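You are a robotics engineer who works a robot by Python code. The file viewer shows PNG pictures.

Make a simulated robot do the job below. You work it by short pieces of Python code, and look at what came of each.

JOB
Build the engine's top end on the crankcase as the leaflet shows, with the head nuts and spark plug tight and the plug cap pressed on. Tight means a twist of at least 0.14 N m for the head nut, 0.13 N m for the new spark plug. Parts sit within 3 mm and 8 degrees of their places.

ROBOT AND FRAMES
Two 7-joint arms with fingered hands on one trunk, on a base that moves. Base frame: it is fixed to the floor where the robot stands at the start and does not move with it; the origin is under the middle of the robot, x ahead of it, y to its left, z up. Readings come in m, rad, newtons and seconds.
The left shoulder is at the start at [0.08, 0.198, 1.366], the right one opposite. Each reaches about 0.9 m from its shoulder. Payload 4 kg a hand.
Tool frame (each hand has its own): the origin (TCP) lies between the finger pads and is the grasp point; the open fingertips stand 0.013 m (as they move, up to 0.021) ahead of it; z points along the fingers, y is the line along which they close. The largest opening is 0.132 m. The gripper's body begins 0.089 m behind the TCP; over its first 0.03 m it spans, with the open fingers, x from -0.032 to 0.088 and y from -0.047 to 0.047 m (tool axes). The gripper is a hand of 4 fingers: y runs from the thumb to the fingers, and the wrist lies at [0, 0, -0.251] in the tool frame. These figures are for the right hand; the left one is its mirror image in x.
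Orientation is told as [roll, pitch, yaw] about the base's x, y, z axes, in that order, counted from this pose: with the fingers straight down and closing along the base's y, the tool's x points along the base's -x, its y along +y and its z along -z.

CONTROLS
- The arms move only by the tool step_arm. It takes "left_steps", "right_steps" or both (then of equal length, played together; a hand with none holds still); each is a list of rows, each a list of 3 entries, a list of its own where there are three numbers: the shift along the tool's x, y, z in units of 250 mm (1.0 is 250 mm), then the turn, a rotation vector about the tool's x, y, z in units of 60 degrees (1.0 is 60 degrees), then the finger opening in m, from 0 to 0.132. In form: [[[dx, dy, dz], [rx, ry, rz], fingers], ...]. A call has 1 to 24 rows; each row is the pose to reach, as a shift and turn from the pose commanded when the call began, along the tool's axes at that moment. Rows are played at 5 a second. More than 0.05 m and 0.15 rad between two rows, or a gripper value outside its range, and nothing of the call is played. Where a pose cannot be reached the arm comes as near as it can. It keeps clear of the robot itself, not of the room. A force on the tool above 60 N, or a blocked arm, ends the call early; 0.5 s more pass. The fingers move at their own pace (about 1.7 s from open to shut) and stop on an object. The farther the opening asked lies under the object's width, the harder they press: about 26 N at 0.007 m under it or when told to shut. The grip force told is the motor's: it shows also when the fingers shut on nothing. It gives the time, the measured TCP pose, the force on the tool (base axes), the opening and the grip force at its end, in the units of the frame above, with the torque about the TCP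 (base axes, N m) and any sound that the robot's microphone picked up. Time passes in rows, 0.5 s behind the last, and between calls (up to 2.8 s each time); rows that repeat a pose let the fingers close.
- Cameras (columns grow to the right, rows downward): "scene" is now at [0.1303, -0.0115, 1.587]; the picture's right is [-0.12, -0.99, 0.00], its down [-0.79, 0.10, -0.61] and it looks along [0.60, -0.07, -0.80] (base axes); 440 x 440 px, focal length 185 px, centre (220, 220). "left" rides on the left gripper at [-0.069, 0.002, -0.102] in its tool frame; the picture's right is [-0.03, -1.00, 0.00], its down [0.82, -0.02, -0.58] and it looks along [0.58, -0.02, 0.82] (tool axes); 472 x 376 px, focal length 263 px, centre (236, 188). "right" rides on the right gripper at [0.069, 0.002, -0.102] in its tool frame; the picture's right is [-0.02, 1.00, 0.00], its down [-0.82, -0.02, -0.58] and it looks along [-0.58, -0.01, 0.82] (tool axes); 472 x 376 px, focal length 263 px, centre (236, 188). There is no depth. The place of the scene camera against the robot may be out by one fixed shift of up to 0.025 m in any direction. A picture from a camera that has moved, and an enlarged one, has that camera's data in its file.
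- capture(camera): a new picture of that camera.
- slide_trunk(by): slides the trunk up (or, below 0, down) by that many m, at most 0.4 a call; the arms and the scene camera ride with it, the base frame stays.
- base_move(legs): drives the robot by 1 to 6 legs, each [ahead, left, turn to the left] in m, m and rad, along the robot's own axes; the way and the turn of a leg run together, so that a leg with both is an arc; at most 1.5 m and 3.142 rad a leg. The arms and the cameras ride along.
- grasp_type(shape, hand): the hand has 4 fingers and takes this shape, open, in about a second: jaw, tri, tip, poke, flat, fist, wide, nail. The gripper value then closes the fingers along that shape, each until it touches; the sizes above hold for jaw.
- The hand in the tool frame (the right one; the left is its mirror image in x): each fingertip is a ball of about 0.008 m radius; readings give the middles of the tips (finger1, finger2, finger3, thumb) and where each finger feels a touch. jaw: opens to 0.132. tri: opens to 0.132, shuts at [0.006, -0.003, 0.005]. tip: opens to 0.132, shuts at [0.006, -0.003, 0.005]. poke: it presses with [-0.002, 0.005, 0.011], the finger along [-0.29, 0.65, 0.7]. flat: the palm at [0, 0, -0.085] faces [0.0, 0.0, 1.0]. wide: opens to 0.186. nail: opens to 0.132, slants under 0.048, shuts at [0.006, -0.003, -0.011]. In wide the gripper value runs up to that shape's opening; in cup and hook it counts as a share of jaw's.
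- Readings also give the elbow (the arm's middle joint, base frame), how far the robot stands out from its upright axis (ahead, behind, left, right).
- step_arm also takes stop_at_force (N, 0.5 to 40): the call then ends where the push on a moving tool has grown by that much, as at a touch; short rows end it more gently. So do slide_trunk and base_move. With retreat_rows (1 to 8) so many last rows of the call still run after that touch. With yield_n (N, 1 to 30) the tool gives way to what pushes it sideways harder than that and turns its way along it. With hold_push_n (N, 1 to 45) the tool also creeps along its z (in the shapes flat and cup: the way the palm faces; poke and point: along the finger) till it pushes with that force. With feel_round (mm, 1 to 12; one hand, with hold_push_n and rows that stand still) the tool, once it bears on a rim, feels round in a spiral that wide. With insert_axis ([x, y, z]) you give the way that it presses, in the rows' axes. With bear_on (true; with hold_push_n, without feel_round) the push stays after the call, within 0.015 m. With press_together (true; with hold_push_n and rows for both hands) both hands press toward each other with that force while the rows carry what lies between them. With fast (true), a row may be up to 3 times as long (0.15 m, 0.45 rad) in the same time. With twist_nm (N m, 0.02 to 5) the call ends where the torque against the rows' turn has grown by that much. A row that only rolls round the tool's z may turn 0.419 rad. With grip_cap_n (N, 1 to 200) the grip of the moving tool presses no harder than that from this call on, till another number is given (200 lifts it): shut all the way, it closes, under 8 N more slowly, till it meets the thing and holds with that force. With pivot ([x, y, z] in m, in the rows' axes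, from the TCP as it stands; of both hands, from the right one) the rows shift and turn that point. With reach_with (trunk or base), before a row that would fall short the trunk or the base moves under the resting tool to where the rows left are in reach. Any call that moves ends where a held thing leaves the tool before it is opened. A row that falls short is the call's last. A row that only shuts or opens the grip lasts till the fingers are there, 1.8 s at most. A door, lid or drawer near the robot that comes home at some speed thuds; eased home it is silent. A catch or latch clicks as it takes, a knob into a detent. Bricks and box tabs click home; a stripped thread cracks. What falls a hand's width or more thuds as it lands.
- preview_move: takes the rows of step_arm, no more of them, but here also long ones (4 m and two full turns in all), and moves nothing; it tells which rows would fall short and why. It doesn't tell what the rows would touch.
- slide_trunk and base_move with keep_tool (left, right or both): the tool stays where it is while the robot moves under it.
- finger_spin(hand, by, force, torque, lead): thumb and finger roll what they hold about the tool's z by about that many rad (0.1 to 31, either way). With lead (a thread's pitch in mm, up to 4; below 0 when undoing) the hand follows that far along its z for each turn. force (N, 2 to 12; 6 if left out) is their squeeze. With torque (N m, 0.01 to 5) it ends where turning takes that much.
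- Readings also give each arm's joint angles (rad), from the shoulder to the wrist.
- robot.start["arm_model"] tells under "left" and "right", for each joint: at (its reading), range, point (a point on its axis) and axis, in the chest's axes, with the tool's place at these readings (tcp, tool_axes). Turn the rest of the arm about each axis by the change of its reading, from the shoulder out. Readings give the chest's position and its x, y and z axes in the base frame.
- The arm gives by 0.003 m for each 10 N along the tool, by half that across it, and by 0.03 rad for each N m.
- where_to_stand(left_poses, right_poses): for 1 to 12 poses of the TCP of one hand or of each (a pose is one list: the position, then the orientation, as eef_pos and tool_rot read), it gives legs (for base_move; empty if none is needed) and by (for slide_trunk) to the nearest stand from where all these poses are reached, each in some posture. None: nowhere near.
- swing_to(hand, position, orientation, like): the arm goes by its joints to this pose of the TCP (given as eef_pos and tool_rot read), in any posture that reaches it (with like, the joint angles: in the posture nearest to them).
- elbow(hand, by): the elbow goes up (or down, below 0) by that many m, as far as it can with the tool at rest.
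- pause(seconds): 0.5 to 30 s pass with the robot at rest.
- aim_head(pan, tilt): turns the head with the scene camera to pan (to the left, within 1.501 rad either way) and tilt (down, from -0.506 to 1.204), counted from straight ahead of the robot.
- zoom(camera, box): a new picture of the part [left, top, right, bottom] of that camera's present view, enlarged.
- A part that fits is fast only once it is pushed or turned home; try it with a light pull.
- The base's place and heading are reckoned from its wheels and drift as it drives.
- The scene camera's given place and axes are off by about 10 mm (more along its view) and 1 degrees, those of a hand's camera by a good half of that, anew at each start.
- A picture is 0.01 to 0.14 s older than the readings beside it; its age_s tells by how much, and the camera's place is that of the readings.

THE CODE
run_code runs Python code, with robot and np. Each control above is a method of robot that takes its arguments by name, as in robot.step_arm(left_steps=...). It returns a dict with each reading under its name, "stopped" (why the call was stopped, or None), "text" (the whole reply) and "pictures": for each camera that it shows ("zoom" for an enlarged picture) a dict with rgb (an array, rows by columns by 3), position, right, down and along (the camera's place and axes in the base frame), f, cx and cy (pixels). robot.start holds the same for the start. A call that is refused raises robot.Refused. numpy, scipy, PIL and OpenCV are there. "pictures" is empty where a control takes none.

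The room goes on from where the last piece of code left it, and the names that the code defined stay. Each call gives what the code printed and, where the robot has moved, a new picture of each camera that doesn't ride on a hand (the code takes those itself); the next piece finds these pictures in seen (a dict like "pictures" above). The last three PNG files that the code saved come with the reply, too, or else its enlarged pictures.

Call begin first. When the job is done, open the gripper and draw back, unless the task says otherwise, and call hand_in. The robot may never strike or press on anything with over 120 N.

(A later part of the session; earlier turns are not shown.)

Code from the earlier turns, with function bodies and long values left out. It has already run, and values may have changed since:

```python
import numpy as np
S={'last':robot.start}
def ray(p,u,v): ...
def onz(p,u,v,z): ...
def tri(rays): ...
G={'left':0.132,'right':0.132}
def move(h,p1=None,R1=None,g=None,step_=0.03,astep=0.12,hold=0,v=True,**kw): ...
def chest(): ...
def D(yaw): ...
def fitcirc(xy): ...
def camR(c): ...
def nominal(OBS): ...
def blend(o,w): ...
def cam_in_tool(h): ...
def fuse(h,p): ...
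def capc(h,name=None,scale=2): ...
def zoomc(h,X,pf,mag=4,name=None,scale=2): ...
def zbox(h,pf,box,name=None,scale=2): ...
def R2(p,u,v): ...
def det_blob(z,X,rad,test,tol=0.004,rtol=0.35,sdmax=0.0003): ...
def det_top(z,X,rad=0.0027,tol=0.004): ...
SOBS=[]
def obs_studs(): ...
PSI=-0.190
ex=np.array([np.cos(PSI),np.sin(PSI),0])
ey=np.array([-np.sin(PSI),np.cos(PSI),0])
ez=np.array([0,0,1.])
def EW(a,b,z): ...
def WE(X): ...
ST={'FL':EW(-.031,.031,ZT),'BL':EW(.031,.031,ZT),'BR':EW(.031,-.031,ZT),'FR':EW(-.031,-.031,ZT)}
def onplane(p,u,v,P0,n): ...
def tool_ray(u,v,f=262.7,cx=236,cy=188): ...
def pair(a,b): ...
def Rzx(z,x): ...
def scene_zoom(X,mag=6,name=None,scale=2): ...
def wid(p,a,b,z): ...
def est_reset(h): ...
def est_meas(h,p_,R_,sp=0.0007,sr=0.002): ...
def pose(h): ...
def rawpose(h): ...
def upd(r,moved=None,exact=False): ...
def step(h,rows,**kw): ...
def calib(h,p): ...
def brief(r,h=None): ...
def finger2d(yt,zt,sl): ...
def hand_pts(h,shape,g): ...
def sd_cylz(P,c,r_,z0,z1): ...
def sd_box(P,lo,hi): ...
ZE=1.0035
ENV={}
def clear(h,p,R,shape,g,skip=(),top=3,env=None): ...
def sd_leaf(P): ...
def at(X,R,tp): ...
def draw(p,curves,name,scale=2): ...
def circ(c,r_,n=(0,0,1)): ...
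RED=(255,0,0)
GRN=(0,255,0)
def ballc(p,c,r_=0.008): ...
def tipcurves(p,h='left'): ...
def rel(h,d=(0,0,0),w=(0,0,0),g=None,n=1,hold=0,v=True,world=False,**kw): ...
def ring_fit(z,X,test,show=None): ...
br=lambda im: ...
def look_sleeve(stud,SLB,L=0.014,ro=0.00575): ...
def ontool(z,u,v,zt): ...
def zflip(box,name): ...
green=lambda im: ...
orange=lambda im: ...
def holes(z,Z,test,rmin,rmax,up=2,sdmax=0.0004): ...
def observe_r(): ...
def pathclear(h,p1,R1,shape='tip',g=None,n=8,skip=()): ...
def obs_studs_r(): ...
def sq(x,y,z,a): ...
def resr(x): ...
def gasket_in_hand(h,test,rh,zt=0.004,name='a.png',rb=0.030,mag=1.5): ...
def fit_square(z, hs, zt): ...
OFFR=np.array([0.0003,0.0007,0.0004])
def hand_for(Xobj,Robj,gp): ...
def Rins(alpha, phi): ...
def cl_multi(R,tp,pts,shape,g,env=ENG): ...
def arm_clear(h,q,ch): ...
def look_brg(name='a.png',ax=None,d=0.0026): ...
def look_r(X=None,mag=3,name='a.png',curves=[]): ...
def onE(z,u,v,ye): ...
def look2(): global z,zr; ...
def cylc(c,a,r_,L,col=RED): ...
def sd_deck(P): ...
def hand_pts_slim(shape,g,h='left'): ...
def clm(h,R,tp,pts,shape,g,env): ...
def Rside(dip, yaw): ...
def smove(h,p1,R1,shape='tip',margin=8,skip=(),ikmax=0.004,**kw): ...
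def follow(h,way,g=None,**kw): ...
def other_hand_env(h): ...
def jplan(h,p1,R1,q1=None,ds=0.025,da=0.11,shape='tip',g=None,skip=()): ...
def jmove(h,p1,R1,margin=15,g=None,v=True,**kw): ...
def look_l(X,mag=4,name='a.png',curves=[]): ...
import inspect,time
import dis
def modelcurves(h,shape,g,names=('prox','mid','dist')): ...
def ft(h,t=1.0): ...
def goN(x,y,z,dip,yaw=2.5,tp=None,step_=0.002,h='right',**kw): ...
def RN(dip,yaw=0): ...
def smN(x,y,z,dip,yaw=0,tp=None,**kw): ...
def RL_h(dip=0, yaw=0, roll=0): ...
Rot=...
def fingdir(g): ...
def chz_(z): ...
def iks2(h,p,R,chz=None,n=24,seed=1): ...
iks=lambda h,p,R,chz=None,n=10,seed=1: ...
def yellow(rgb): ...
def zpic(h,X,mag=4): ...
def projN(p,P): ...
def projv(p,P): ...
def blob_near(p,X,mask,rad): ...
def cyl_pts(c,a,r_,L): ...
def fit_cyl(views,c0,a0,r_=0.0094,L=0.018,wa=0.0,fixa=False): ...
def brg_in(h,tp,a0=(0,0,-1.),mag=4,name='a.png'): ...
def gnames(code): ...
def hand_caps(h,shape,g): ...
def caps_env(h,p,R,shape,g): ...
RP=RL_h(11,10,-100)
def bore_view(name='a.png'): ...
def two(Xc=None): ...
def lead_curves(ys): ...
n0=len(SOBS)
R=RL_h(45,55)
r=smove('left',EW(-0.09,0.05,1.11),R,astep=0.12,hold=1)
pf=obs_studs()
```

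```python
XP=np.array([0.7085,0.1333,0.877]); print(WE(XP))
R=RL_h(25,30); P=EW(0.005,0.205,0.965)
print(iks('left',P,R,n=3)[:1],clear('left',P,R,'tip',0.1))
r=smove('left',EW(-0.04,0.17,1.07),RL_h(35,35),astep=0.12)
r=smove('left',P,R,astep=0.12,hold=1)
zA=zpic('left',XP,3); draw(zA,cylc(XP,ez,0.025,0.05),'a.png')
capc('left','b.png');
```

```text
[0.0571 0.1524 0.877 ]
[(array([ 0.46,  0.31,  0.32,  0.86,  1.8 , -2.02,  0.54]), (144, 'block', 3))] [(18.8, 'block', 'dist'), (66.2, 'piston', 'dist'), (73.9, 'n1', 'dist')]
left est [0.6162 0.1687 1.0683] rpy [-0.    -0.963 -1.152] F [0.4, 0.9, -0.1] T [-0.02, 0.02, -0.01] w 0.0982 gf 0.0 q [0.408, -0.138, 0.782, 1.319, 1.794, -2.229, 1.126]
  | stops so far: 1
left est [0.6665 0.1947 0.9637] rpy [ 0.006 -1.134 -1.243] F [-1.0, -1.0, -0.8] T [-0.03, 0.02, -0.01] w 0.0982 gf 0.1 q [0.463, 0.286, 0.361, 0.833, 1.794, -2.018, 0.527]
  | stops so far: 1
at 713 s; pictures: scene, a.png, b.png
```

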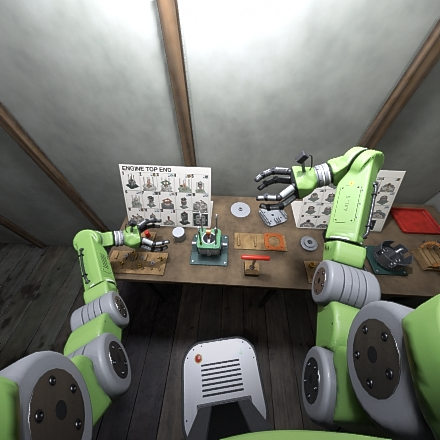

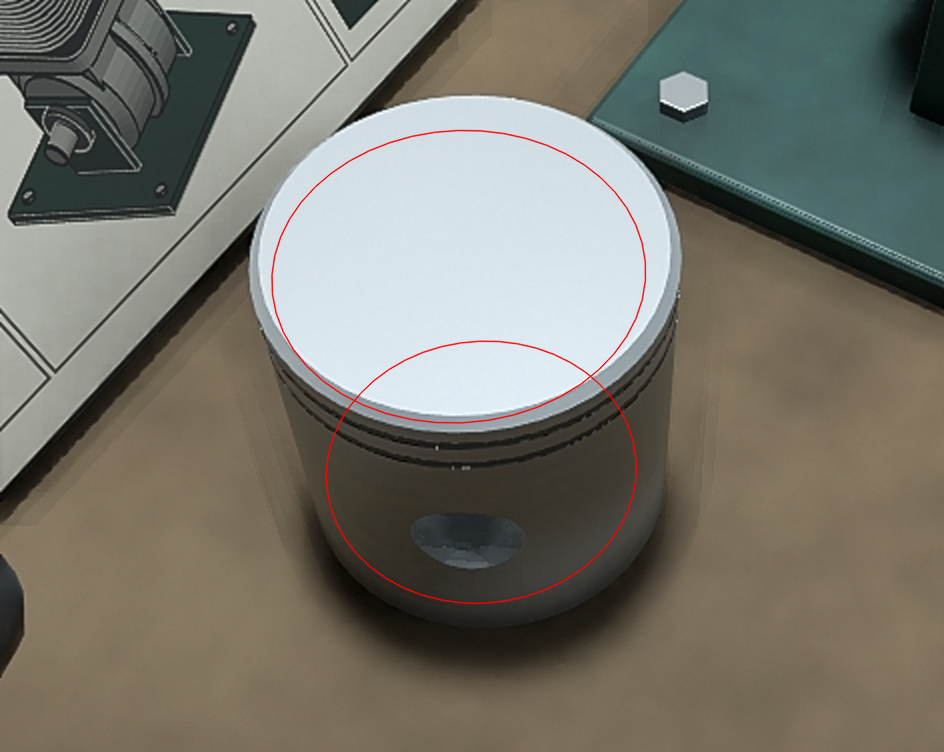

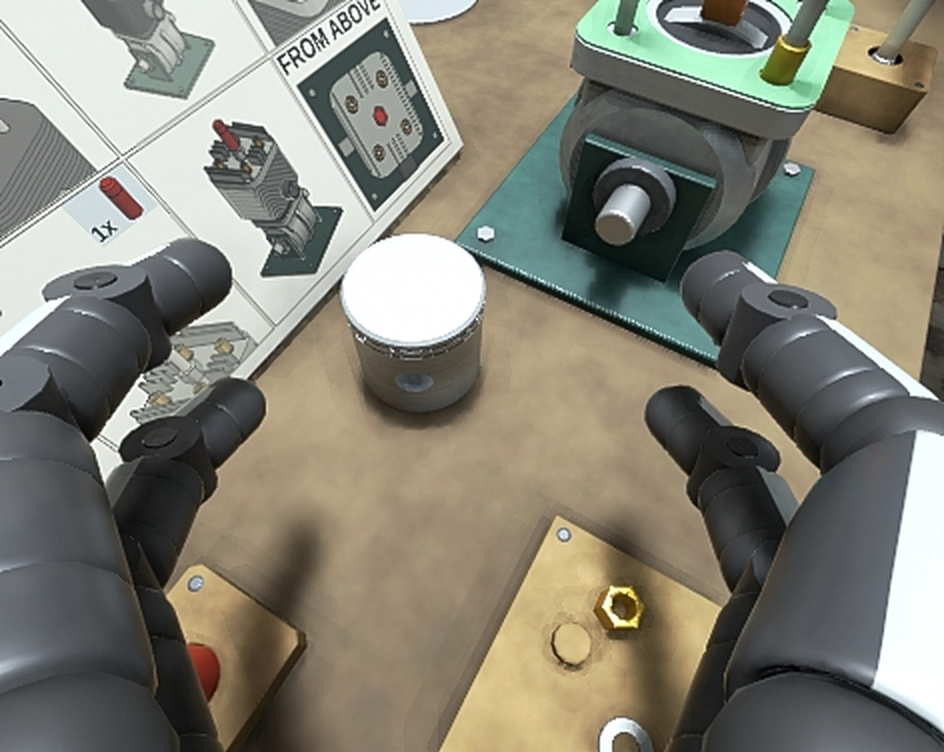

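```python
import scipy.optimize as so
def dist_curve(P2,uv):
    a=P2[:-1]; d=P2[1:]-a; t_=np.clip(((uv-a)*d).sum(1)/(d*d).sum(1),0,1); return np.linalg.norm(a+t_[:,None]*d-uv,axis=1).min()
top=np.array([(250,265),(682,255),(475,95),(470,432),(340,131),(620,142),(300,368),(640,358)])/2
bot=np.array([(480,628),(380,598),(590,600),(335,552),(650,540)])/2
def fP(x):
    cx_,cy_,rr,hh=x
    A=projv(zA,circ(np.array([cx_,cy_,0.85+hh-0.0007]),rr)); B=projv(zA,circ(np.array([cx_,cy_,0.8505]),rr))
    return [dist_curve(A,u) for u in top]+[dist_curve(B,u) for u in bot]
o=so.least_squares(fP,[0.7085,0.1333,0.028,0.054],x_scale=0.001,diff_step=1e-4); print(o.x,np.round(o.fun,1))
PX,PY,PR,PH=o.x
def oncyl(p,u,v,c,rr):
    o_,d_=ray(p,u,v); o2=(o_-c)[:2]; d2=d_[:2]; A=d2@d2; B=2*o2@d2; Cc=o2@o2-rr*rr
    t_=(-B-np.sqrt(B*B-4*A*Cc))/(2*A); X=o_+t_*d_; return np.degrees(np.arctan2(X[1]-c[1],X[0]-c[0])),X[2]
for uv in [(411,535),(524,540),(466,513),(471,568),(465,448),(465,466)]:
    print(uv,oncyl(zA,uv[0]/2,uv[1]/2,np.array([PX,PY,0]),PR))
draw(zA,cylc(np.array([PX,PY,0.85+PH/2]),ez,PR,PH),'a.png')
print(np.degrees(PSI)+90)
```

```text
[0.707  0.1331 0.0284 0.0565] [1.1 0.3 0.1 0.9 0.1 0.4 1.5 0.1 0.3 0.1 0.  0.  0.6]
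(411, 535) (np.float64(91.74720627075136), np.float64(0.8772241898511736))
(524, 540) (np.float64(123.93080608520803), np.float64(0.8768679711332513))
(466, 513) (np.float64(108.76792969249095), np.float64(0.8857150735051031))
(471, 568) (np.float64(108.0676194650814), np.float64(0.8701696536945955))
(465, 448) (np.float64(110.73418792632202), np.float64(0.9018457746565298))
(465, 466) (np.float64(110.14576139298528), np.float64(0.8976003601007437))
79.11380189251436
at 713 s; pictures: a.png
```

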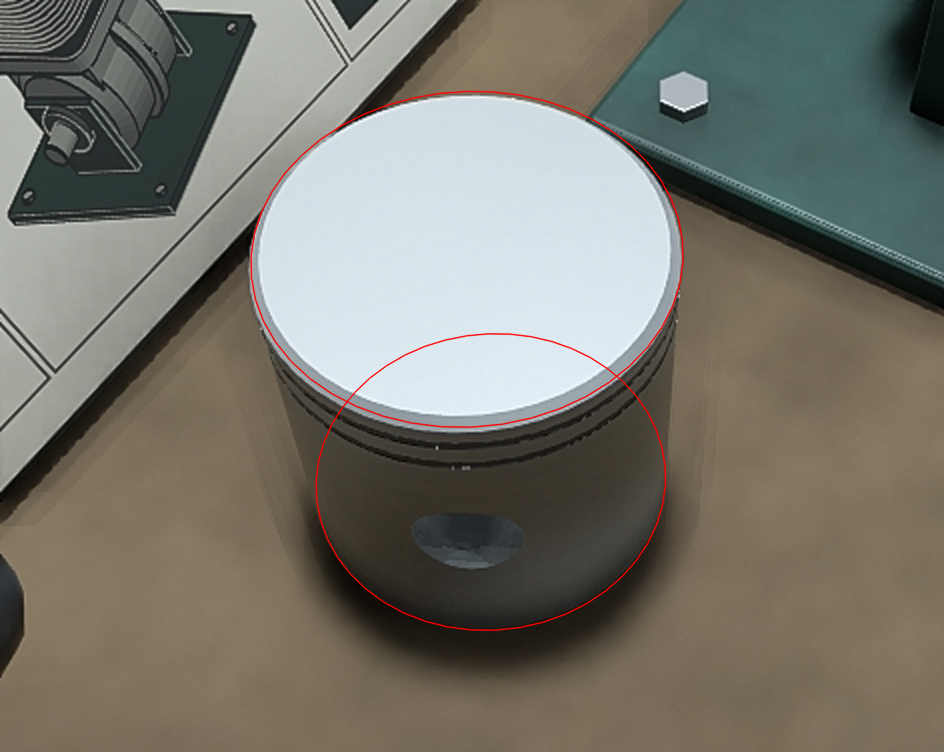

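```python
PC=np.array([PX,PY,0.85]); 
ENV['piston']=lambda P: sd_cylz(P,PC[:2],0.0285,0.85,0.9065) if False else None
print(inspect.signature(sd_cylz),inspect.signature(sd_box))
def sdc(c,rr,z0,z1):
    c=np.array(c[:2],float)
    def f_(P):
        a=np.linalg.norm(P[:,:2]-c,axis=1)-rr; b=np.maximum(z0-P[:,2],P[:,2]-z1)
        return np.minimum(np.maximum(a,b),0)+np.hypot(np.maximum(a,0),np.maximum(b,0))
    return f_
ENV['piston']=sdc(PC,0.0285,0.85,0.9065)
hole=np.radians(108.0); dturn=(PSI+np.pi/2)-hole
zg=0.9065-0.012+0.005
for yawd in [-27,-207]:
    y_=np.radians(yawd); P=np.array([PX,PY,zg])
    print(yawd,'pick',iks('left',P,D(y_),n=6)[:2],clear('left',P,D(y_),'tip',0.07,top=4))
    for z in [1.15,zg+0.1255]:
        P=EW(0,0,z); print('   place',z,iks('left',P,D(y_+dturn),n=6)[:2],clear('left',P,D(y_+dturn),'tip',0.045,top=3))
```

```text
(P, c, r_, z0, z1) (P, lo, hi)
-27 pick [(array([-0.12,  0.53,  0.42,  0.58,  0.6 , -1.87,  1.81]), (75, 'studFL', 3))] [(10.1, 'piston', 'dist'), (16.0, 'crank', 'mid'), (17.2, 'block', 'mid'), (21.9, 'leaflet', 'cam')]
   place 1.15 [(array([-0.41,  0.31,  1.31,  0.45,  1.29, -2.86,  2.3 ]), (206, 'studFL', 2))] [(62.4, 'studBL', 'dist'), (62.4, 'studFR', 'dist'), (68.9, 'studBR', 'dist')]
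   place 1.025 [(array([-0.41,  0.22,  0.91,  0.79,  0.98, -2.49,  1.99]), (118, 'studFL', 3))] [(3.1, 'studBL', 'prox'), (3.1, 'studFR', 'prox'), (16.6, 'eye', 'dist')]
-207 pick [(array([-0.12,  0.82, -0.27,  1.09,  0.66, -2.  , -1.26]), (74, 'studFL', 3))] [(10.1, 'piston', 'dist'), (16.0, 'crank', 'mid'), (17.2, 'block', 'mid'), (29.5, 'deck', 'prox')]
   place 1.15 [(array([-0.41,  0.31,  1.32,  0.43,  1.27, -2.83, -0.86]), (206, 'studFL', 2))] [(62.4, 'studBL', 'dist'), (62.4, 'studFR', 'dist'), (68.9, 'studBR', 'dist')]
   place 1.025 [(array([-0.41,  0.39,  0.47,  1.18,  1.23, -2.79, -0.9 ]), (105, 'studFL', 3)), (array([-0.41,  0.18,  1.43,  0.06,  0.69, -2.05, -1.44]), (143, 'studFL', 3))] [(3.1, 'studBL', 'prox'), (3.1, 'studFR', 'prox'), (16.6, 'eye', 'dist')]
at 713 s; pictures: none, as the robot has not moved
```

```python
yP=np.radians(-27); RPk=D(yP)
r=smove('left',np.array([0.68,0.17,1.0]),RL_h(50,35),astep=0.12)
r=smove('left',np.array([PX,PY,0.955]),RPk,astep=0.12,g=0.075,hold=1)
p,R=pose('left')
zA=zpic('left',np.array([PX,PY,0.90]),2); draw(zA,cylc(np.array([PX,PY,0.85+PH/2]),ez,PR,PH),'a.png')
```

```text
left est [0.6807 0.17   1.0004] rpy [ 0.    -0.699 -1.146] F [-0.9, 0.1, -0.2] T [-0.01, 0.02, 0.02] w 0.0982 gf 0.0 q [0.262, 0.133, 0.627, 1.105, 1.403, -2.084, 1.025]
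  | stops so far: 1
left est [0.7073 0.1315 0.956 ] rpy [-0.004  0.001 -0.473] F [-0.5, 0.2, 0.2] T [-0.01, 0.0, -0.02] w 0.0748 gf 0.1 q [-0.115, 0.483, 0.555, 0.677, 0.737, -2.128, 1.95]
  | stops so far: 1
at 716 s; pictures: scene, a.png
```

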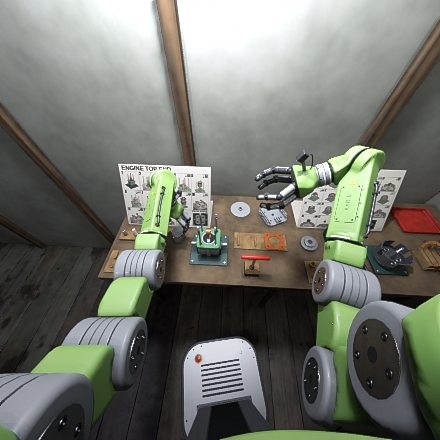

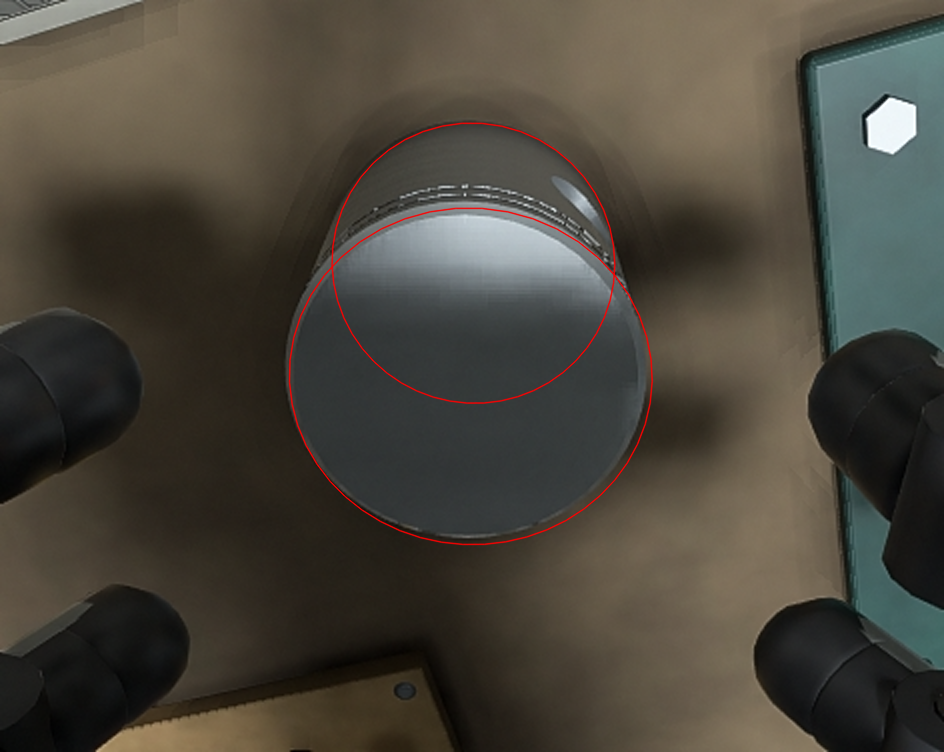

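```python
dX=onz(zA,466.5/2,370.5/2,0.906)-onz(zA,471/2,376/2,0.906); print(dX)
PX+=dX[0]; PY+=dX[1]
r=move('left',np.array([PX,PY,zg]),RPk,step_=0.012,stop_at_force=5)
r=rel('left',g=0.055,n=2)
r=rel('left',g=0.040,n=3,hold=3,grip_cap_n=10)
ft('left',0.5)
r=rel('left',d=(0,0,0.02),world=True,n=4,hold=1)
ft('left',1.0)
p,R=pose('left'); cP=p+R@np.array([0,0,0.021])
zA=zpic('left',cP,1.6); draw(zA,cylc(cP,R[:,2],PR,PH),'a.png')
```

```text
[0.0011 0.0002 0.    ]
left est [0.7081 0.1333 0.9002] rpy [ 0.001  0.001 -0.471] F [0.1, -0.3, 0.7] T [-0.01, 0.03, -0.02] w 0.0748 gf 0.0 q [-0.115, 0.529, 0.405, 0.642, 0.613, -1.911, 1.831]
  | stops so far: 1
left est [0.7081 0.1332 0.9005] rpy [ 0.002  0.001 -0.472] F [-0.1, -0.1, -0.2] T [-0.02, -0.02, -0.01] w 0.0546 gf 0.2 q [-0.115, 0.531, 0.403, 0.641, 0.611, -1.911, 1.831]
  | left_mean force: [-0.05, -0.11, -0.04]
  | right_mean force: [0.13, 0.11, -0.16]
  | stops so far: 1
left est [0.7078 0.1334 0.9004] rpy [ 0.002  0.001 -0.472] F [0.4, 0.6, 0.2] T [0.0, -0.01, -0.02] w 0.0427 gf 9.9 q [-0.115, 0.532, 0.401, 0.639, 0.611, -1.908, 1.827]
  | left_mean force: [-0.11, -0.06, -0.18]
  | left_touch: [[-0.0149, 0.0233, 0.0041], [0.0146, 0.0222, 0.0039], [0.0153, -0.0228, 0.0047], [-0.0164, -0.0233, 0.0039]]
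  | right_mean force: [-0.09, -0.1, 0.05]
  | stops so far: 1
F [-0.11 -0.24 -0.41] tau [-0.01, 0.0, -0.01] pos [0.0556 0.1526 0.9   ] rot [0.003, 0.002, -0.472] w 0.0427 gf 10.1
  tips [[-0.0171, 0.0277, 0.0037], [0.0184, 0.028, 0.0037], [0.0174, -0.028, 0.0051], [-0.0194, -0.0273, 0.0041]] [('left_touch', [[-0.015, 0.0226, 0.0034], [0.0152, 0.0236, 0.0036], [0.015, -0.0226, 0.0053], [-0.0154, -0.022, 0.0039]])]
left est [0.7073 0.1334 0.9208] rpy [ 0.002  0.001 -0.472] F [-0.8, -0.5, -2.8] T [0.0, -0.01, 0.02] w 0.0427 gf 10.2 q [-0.115, 0.499, 0.473, 0.658, 0.653, -1.99, 1.869]
  | left_touch: [[-0.0152, 0.0233, 0.004], [0.0146, 0.0233, 0.0045], [0.0156, -0.0235, 0.0045], [-0.0161, -0.0227, 0.0041]]
  | stops so far: 1
F [-0.22 -0.17 -1.34] tau [-0.02, 0.01, 0.02] pos [0.0548 0.1521 0.9216] rot [0.003, 0.002, -0.472] w 0.0427 gf 10.0
  tips [[-0.0171, 0.0277, 0.0037], [0.0184, 0.028, 0.0037], [0.0174, -0.028, 0.0051], [-0.0194, -0.0273, 0.0041]] [('left_touch', [[-0.0146, 0.0228, 0.0043], [0.0153, 0.0226, 0.0041], [0.0148, -0.0224, 0.0054], [-0.0157, -0.0234, 0.0041]])]
at 726 s; pictures: scene, a.png
```

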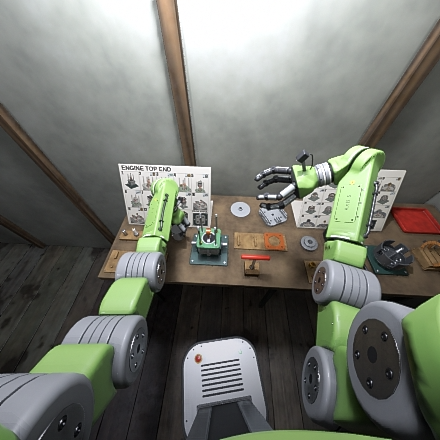

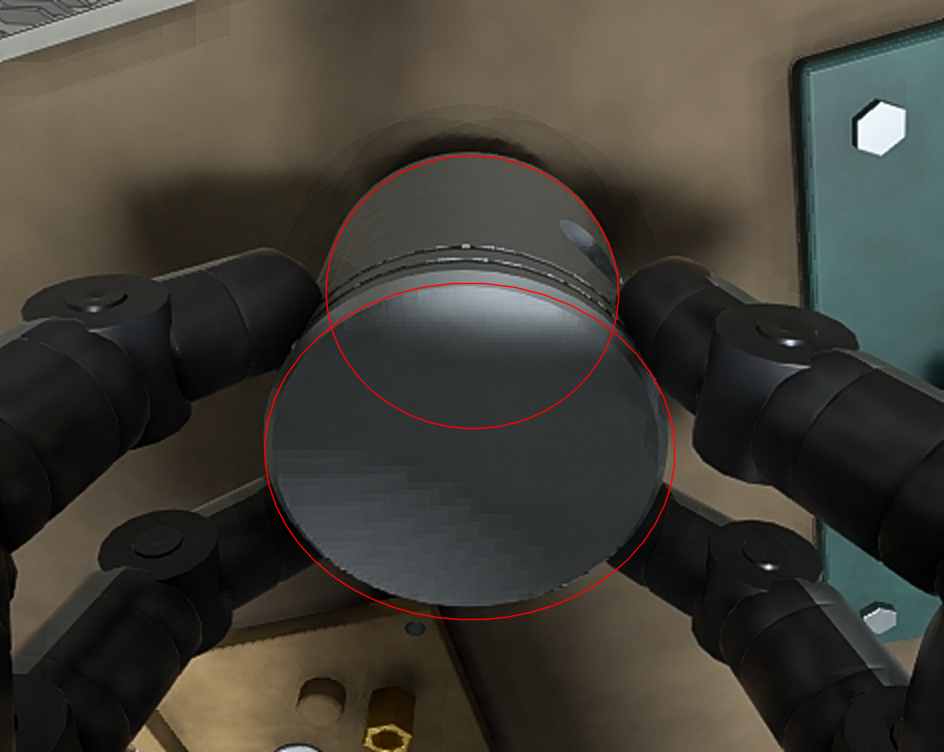

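```python
del ENV['piston']
tR=cam_in_tool('right')[0]
cands={}
cands['flip']=Rzx(0.707*ey-0.707*ez,-ey-ez)
cands['rollB']=RN(12,-18)@Rot.from_rotvec([0,0,np.radians(90)]).as_matrix()
cands['rollF']=RN(12,18)@Rot.from_rotvec([0,0,np.radians(-90)]).as_matrix()
print(S['last']['right_joint angles'])
for k,R in cands.items():
    P=EW(0,-0.22,ZE)-R@tR
    print(k,np.round(WE(P),3),np.round(R[:,0]@ex,2),iks('right',P,R,n=8)[:2],clear('right',P,R,'tip',0.05,top=2))
```

```text
[0.478, -0.173, 1.566, 0.642, 2.41, -2.681, 1.461]
flip [ 0.002 -0.104  0.979] -0.0 [(array([ 0.2 ,  0.2 ,  0.1 ,  1.61,  1.65, -2.29, -2.07]), (82, 'wrench', 2)), (array([ 0.2 , -0.32,  1.5 ,  0.33,  1.37, -1.86, -2.61]), (131, 'wrench', 3))] [(18.1, 'wrench', 'prox'), (43.3, 'deck', 'dist')]
rollB [-0.031 -0.107  0.985] 0.95 [(array([ 0.39, -0.62,  1.25,  0.68,  1.91, -1.69,  1.85]), (61, 'wrench', 3)), (array([ 0.39, -0.16,  0.17,  1.58, -2.33,  1.76, -2.08]), (60, 'wrench', 3))] [(-17.2, 'wrench', 'body'), (38.1, 'crank', 'dist')]
rollF [ 0.032 -0.108  0.981] -0.95 [(array([ 0.31,  0.81, -0.04,  0.38,  2.08, -2.38, -1.21]), (93, 'wrench', 2)), (array([ 0.31,  0.85,  0.04,  0.18, -2.83,  2.32,  0.11]), (109, 'wrench', 3))] [(36.4, 'crank', 'dist'), (48.7, 'deck', 'dist')]
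at 726 s; pictures: none, as the robot has not moved
```

```python
RW=cands['rollF']; PW=EW(0,-0.22,ZE)-RW@tR
q1=iks('right',PW,RW,n=8)[0][0]
Pup=PW+np.array([0,0,0.09])
print(jplan('right',Pup,RW,g=0.1)[1:])
r=jmove('right',Pup,RW,g=0.1)
r=smove('right',PW,RW,hold=1)
pr=capc('right','a.png')
r=smove('left',np.array([PX-0.02,PY,1.05]),D(yP),step_=0.03)
Rpl=D(yP+dturn)
Rtilt=Rot.from_rotvec(-np.radians(42)*ex).as_matrix()@Rpl
print(Rtilt[:,2]@ey, iks('left',EW(0,0.04,1.14),Rtilt,n=3)[:1], iks('left',EW(0.0,0.12,1.14),Rpl,n=3)[:1])
```

```text
((64.5, 'studBR', 'dist'), array([ 0.3106,  0.4308,  0.4817,  0.603 ,  2.399 , -2.6238, -0.6444]))
right est [ 0.6356 -0.1172  1.0701] rpy [ 1.363 -0.001  0.122] F [-0.1, 0.1, 0.0] T [-0.03, 0.02, -0.03] w 0.0995 gf 0.0 q [0.312, 0.433, 0.456, 0.639, 2.412, -2.632, -0.627]
  | left_touch: [[-0.0153, 0.0231, 0.0044], [0.0144, 0.0232, 0.0036], [0.0147, -0.0226, 0.0051], [-0.0159, -0.0231, 0.0044]]
  | stops so far: 1
right est [ 0.6343 -0.1186  0.9801] rpy [1.362 0.001 0.123] F [0.5, -0.7, 0.3] T [-0.01, -0.01, -0.01] w 0.0995 gf 0.0 q [0.318, 0.778, 0.035, 0.326, 2.075, -2.379, -1.215]
  | left_touch: [[-0.0147, 0.0229, 0.0033], [0.0147, 0.023, 0.0046], [0.0154, -0.0229, 0.0057], [-0.016, -0.0229, 0.0033]]
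  | stops so far: 1
left est [0.6886 0.1344 1.0493] rpy [ 0.001  0.    -0.472] F [0.3, -0.5, -2.2] T [-0.02, -0.01, 0.01] w 0.0423 gf 8.7 q [-0.115, 0.363, 0.867, 0.71, 0.986, -2.51, 2.204]
  | left_touch: [[-0.0149, 0.0227, 0.0051], [0.015, 0.0229, 0.0047], [0.0148, -0.0234, 0.0049], [-0.0153, -0.0226, 0.0044]]
  | stops so far: 1
-0.6691306063588581 [(array([ 0.01,  0.19,  1.2 ,  0.57,  1.88, -2.62,  1.99]), (198, 'leaflet', 3))] [(array([-0.17,  0.22,  1.36,  0.48,  1.3 , -2.86,  2.06]), (210, 'studFL', 2))]
at 733 s; pictures: scene, a.png
```

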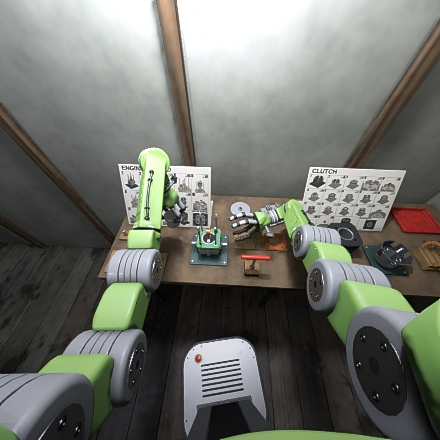

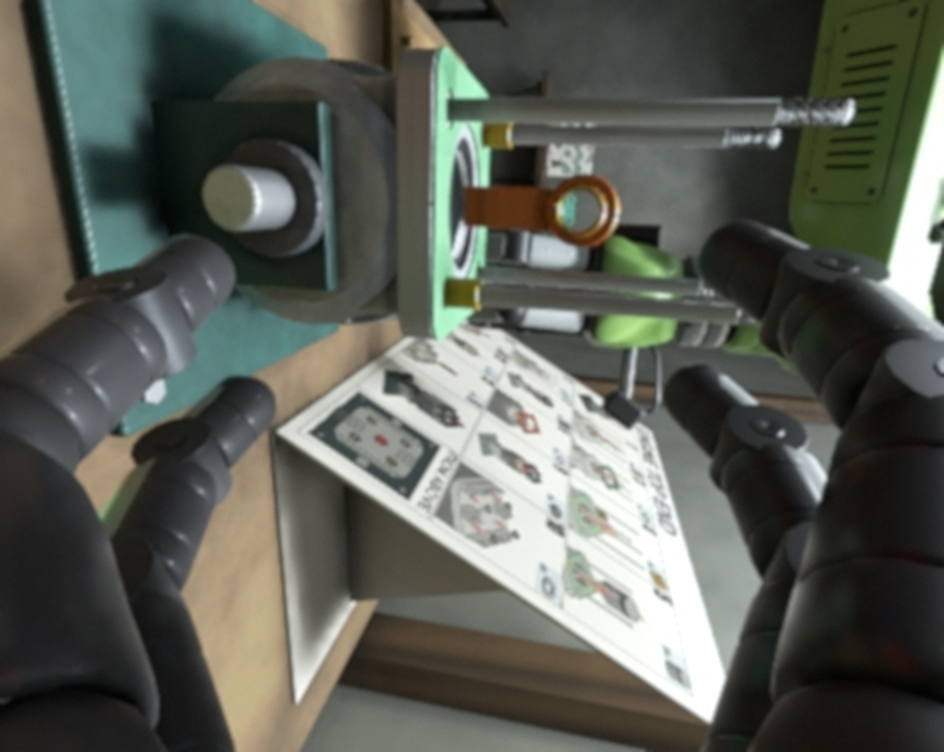

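```python
Rtilt=Rot.from_rotvec(-np.radians(75)*ex).as_matrix()@Rpl
Pt=EW(0.0,0.115,1.065)
print(iks('left',Pt,Rtilt,n=4)[:1],pathclear('left',Pt,Rtilt,'tip',0.045))
r=smove('left',Pt,Rtilt,astep=0.1,hold=1)
p,R=pose('left'); cP=p+R@np.array([0,0,0.05])
zr=zpic('right',cP,6); draw(zr,[],'a.png')
```

```text
[(array([ 0.28,  0.56,  0.55,  0.28,  2.25, -2.57,  1.51]), (141, 'leaflet', 3))] ((53.2, 'studBL', 'mid'), np.float64(0.0002))
left est [0.6453 0.1087 1.0654] rpy [-1.207 -0.753 -0.441] F [0.0, 1.1, -1.4] T [0.02, -0.03, -0.01] w 0.0423 gf 8.0 q [0.279, 0.531, 0.593, 0.276, 2.243, -2.566, 1.511]
  | left_touch: [[-0.0152, 0.0231, 0.0048], [0.0143, 0.0238, 0.0045], [0.0152, -0.022, 0.0051], [-0.0152, -0.023, 0.0049]]
  | stops so far: 1
at 736 s; pictures: scene, a.png
```

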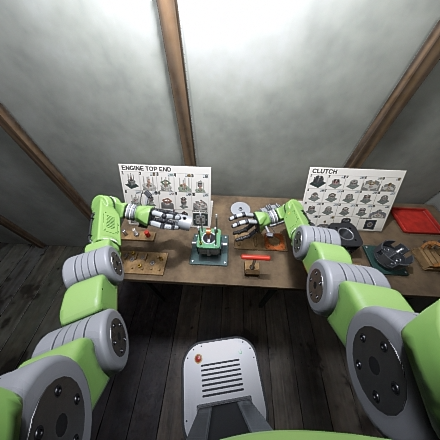

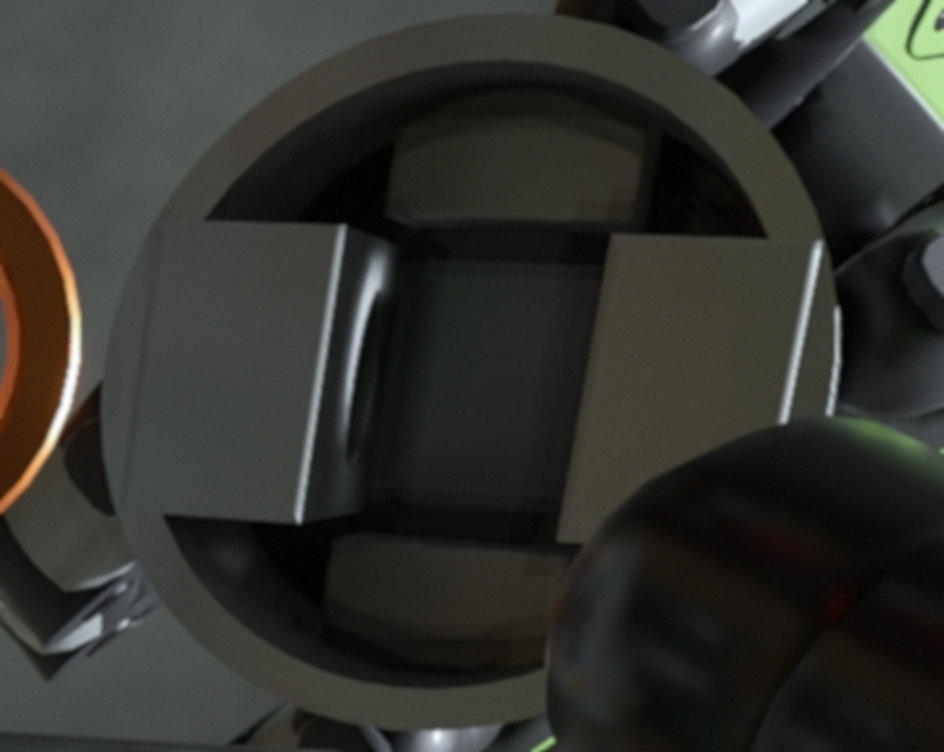

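```python
p,R=pose('left')
def onpl(pic,u,v,X0,n):
    o_,d_=ray(pic,u,v); return o_+d_*((X0-o_)@n)/(d_@n)
X0=p+R@np.array([0,0,0.0505])
tt=lambda uv: R.T@(onpl(zr,uv[0]/2,uv[1]/2,X0,R[:,2])-p)
cs=[tt(uv) for uv in [(345,225),(300,522),(610,235),(558,541)]]
print(np.round(np.array(cs)*1000,1))
d1=cs[1]-cs[0]+cs[3]-cs[2]; d2=cs[2]-cs[0]+cs[3]-cs[1]
print('slot dir',np.degrees(np.arctan2(d1[1],d1[0])),'pin dir',np.degrees(np.arctan2(d2[1],d2[0])),'gap',np.linalg.norm(d2)/2,'centre',np.mean(cs,0))
rim=np.array([tt(uv) for uv in [(103,400),(160,225),(300,75),(520,14),(700,62),(820,240),(838,340),(450,727),(250,680),(130,545)]])
print(fitcirc(rim[:,:2]))
print('ey in tool at place',np.degrees(np.arctan2(*(Rpl.T@ey)[[1,0]])))
```

```text
[[ 16.4   0.   50.5]
 [ -0.3  17.2  50.5]
 [  1.7 -14.1  50.5]
 [-15.1   2.9  50.5]]
slot dir 134.4702963446656 pin dir -136.0313516300145 gap 0.02053212659489238 centre [0.0006 0.0015 0.0505]
(array([0.0006, 0.0014]), np.float64(0.028306268640453543), np.float64(0.00021500364216462902))
ey in tool at place 45.0
at 736 s; pictures: none, as the robot has not moved
```

```python
Rpl=D(yP+dturn)@Rot.from_rotvec([0,0,np.radians(-0.7)]).as_matrix()
print(np.degrees(np.arctan2(*(Rpl.T@ey)[[1,0]])))
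Rm=Rot.from_rotvec(-np.radians(30)*ex).as_matrix()@Rpl
r=smove('left',EW(0,0.09,1.15),Rm,astep=0.1)
Rm=Rot.from_rotvec(-np.radians(5)*ex).as_matrix()@Rpl
r=smove('left',EW(0,0.003,1.145),Rm,astep=0.1,hold=1)
p,R=pose('left'); cP=p+R@np.array([0,0.0003,0.0225])
zr=zpic('right',EW(0,0,1.08),2); draw(zr,cylc(cP+OFFR,R[:,2],PR,0.056),'a.png')
r=move('left',EW(0,-0.0003,1.12),Rpl,step_=0.006,astep=0.02,stop_at_force=4)
r=move('left',EW(0,-0.0003,1.078),Rpl,step_=0.008,stop_at_force=4,hold=1)
p,R=pose('left'); cP=p+R@np.array([0,0.0003,0.0225])
zr=zpic('right',EW(0,0,1.03),2.5); draw(zr,cylc(cP+OFFR,R[:,2],PR,0.056)+[(np.linspace(EW(0,-0.009,0.97),EW(0,-0.009,1.08),4)+OFFR,GRN)],'b.png')
pl=capc('left'); draw(pl,cylc(cP,R[:,2],PR,0.056)+[(circ(X,0.004),GRN) for X in ST.values()],'c.png')
```

```text
45.70000000000001
left est [0.6417 0.0828 1.1495] rpy [-0.39  -0.359 -0.892] F [0.5, 1.0, -1.9] T [0.03, 0.04, 0.06] w 0.0423 gf 7.6 q [0.021, 0.227, 1.393, 0.34, 1.7, -2.674, 1.948]
  | left_touch: [[-0.0146, 0.0229, 0.0048], [0.0144, 0.0242, 0.0048], [0.015, -0.0229, 0.0055], [-0.0157, -0.0231, 0.0041]]
  | stops so far: 1
left est [ 0.6241 -0.0031  1.1453] rpy [-0.067 -0.06  -0.961] F [0.8, 0.3, -2.4] T [-0.02, -0.01, -0.01] w 0.0423 gf 8.0 q [-0.365, 0.265, 1.419, 0.332, 1.216, -2.662, 2.135]
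  | left_touch: [[-0.0148, 0.0226, 0.0054], [0.0148, 0.0244, 0.0051], [0.0147, -0.0233, 0.0047], [-0.0144, -0.0234, 0.0045]]
  | stops so far: 1
left est [ 0.6233 -0.0061  1.1199] rpy [-0.     0.001 -0.962] F [0.6, -0.1, -1.4] T [-0.01, 0.0, 0.03] w 0.0423 gf 8.1 q [-0.415, 0.241, 1.349, 0.396, 1.089, -2.63, 2.115]
  | left_touch: [[-0.0143, 0.0228, 0.0049], [0.0148, 0.0242, 0.0055], [0.0147, -0.0238, 0.0049], [-0.0167, -0.0238, 0.0044]]
  | stops so far: 1
left est [ 0.6233 -0.0064  1.0784] rpy [ 0.001 -0.001 -0.966] F [0.3, -0.6, -2.5] T [0.01, 0.01, -0.04] w 0.0423 gf 7.0 q [-0.415, 0.18, 1.304, 0.431, 0.951, -2.461, 1.972]
  | left_touch: [[-0.0153, 0.0229, 0.005], [0.0155, 0.0245, 0.0052], [0.0152, -0.0233, 0.0049], [-0.0157, -0.0226, 0.0051]]
  | stops so far: 1
at 745 s; pictures: scene, a.png, b.png, c.png
```

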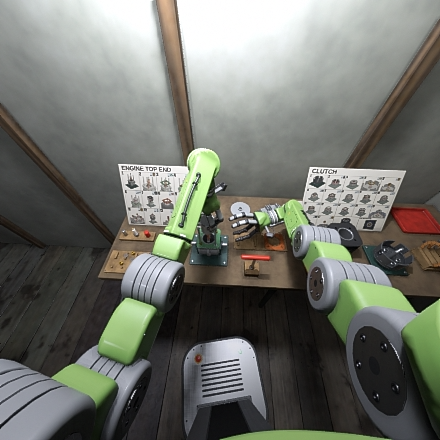

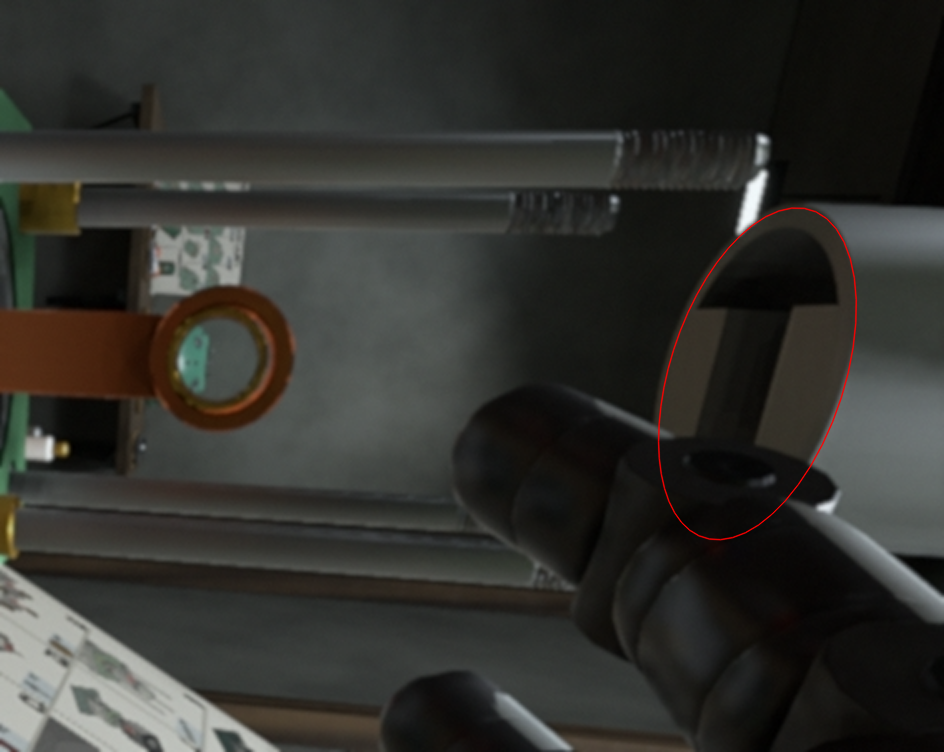

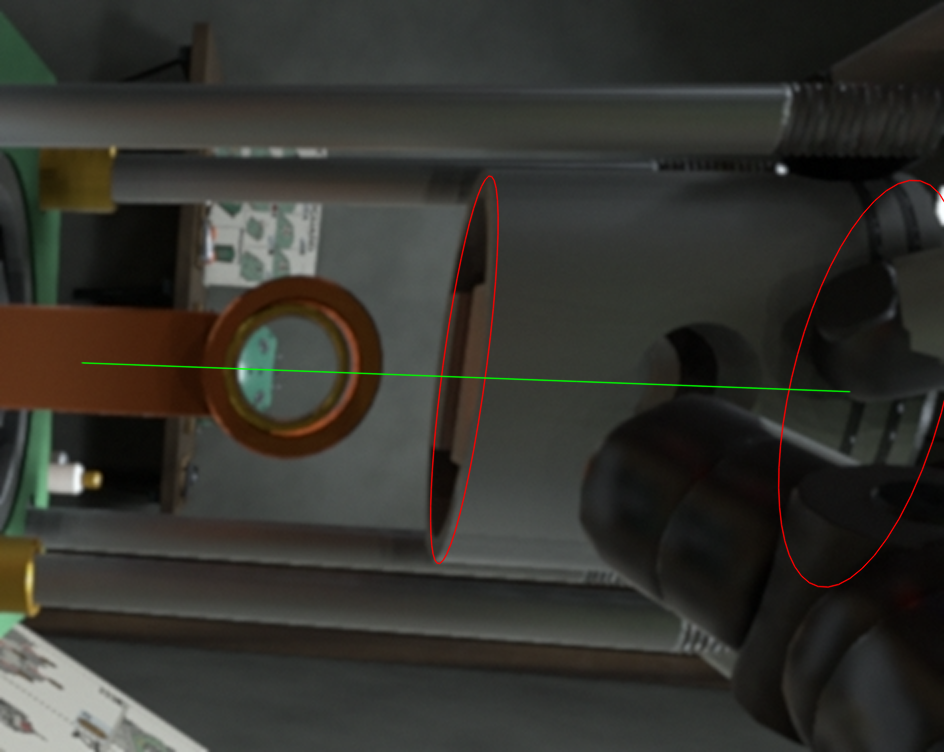

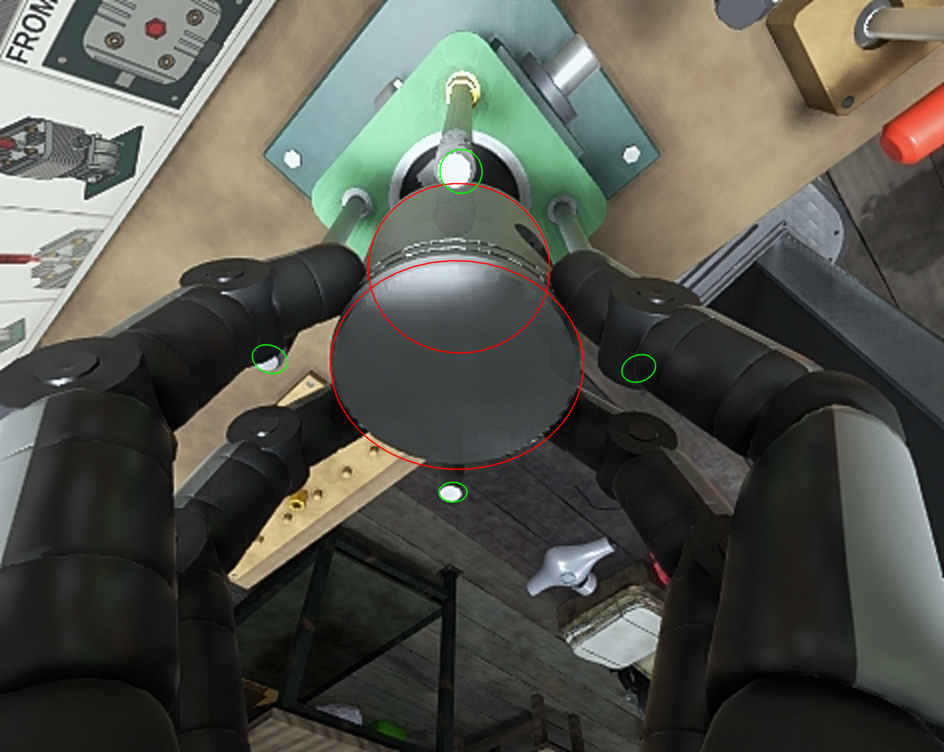

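```python
r=rel('left',d=0.0002*ex+0.0002*ey-0.008*ez,world=True,n=2)
r=rel('left',d=-0.05*ez,world=True,n=20,stop_at_force=3)
ft('left',0.5)
p,R=pose('left'); cP=p+R@np.array([0,0.0003,0.0225]); print(WE(cP))
zr=zpic('right',EW(0,0,1.003),4); draw(zr,[],'b.png')
```

```text
left est [ 0.6237 -0.0062  1.0701] rpy [ 0.002 -0.001 -0.968] F [-0.8, -1.4, -2.0] T [0.02, 0.02, -0.05] w 0.0423 gf 8.4 q [-0.415, 0.175, 1.281, 0.447, 0.934, -2.435, 1.953]
  | left_touch: [[-0.0156, 0.0226, 0.0049], [0.0149, 0.0247, 0.0053], [0.0156, -0.0236, 0.0054], [-0.0147, -0.0231, 0.0053]]
  | stops so far: 1
left est [ 0.6227 -0.0054  1.0267] rpy [ 0.003 -0.002 -0.971] F [-0.1, 0.0, -1.4] T [0.02, 0.0, -0.03] w 0.0423 gf 8.3 q [-0.414, 0.15, 1.182, 0.506, 0.846, -2.313, 1.864]
STOPPED: stopped in row 19 (left hand): the force on the tool changed by as much as was asked; the commanded pose now lies on the row's line, as far along as the tool got
  | left_touch: [[-0.0152, 0.0233, 0.0042], [0.0159, 0.0229, 0.0048], [0.0151, -0.0232, 0.0046], [-0.0152, -0.0238, 0.0046]]
  | stops so far: 1
  | stopped in row 19 (left hand): the force on the tool changed by as much as was asked; the commanded pose now lies on the row's line, as far along as the tool got
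F [ 0.34  0.29 -0.22] tau [-0.01, 0.0, -0.01] pos [-0.0009  0.0001  1.0267] rot [0.003, -0.002, -0.971] w 0.0422 gf 8.1
  tips [[-0.0182, 0.028, 0.0049], [0.0179, 0.0282, 0.0051], [0.0174, -0.028, 0.0051], [-0.0189, -0.028, 0.0037]] [('left_touch', [[-0.0145, 0.0233, 0.0047], [0.0147, 0.0231, 0.0053], [0.0151, -0.0243, 0.0049], [-0.0155, -0.0226, 0.0038]])]
[-0.0006  0.0003  1.0042]
at 750 s; pictures: scene, b.png
```

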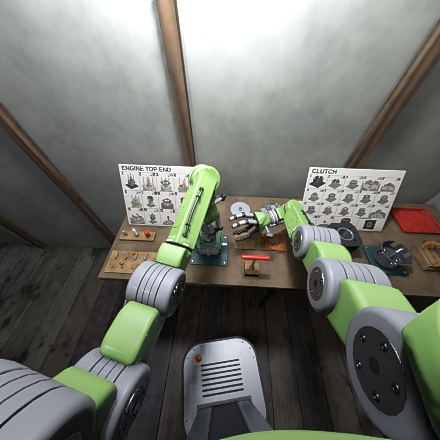

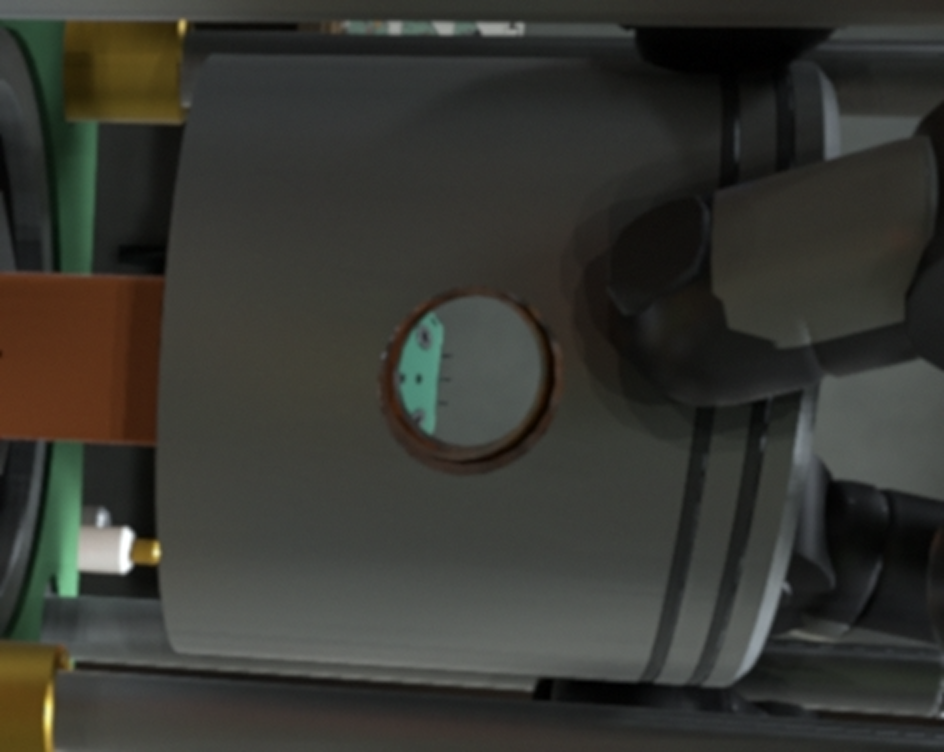

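```python
r=rel('left',g=0.058,n=3,hold=2)
zr=zpic('right',EW(0,0,1.003),4); draw(zr,[],'a.png')
r=rel('left',d=0.085*ez,world=True,n=6,stop_at_force=5)
zr=zpic('right',EW(0,0,1.003),4); draw(zr,[],'b.png')
pl=capc('left'); draw(pl,cylc(EW(0,0,1.0035),ez,PR,0.056)+[(circ(X,0.004),GRN) for X in ST.values()],'c.png')
```

```text
left est [ 0.6227 -0.0053  1.0268] rpy [ 0.003 -0.002 -0.971] F [-0.5, 1.1, 0.2] T [-0.01, -0.01, 0.0] w 0.0578 gf 0.0 q [-0.414, 0.148, 1.182, 0.506, 0.846, -2.313, 1.864]
  | left_mean force: [0.09, 0.15, 0.01]
  | right_mean force: [0.0, -0.04, 0.03]
  | stops so far: 1
left est [ 0.6228 -0.006   1.1119] rpy [ 0.003 -0.002 -0.971] F [0.3, -0.1, 0.5] T [0.03, -0.02, 0.01] w 0.0578 gf 0.2 q [-0.414, 0.227, 1.405, 0.311, 0.991, -2.513, 2.009]
  | stops so far: 1
at 756 s; pictures: scene, a.png, b.png, c.png
```

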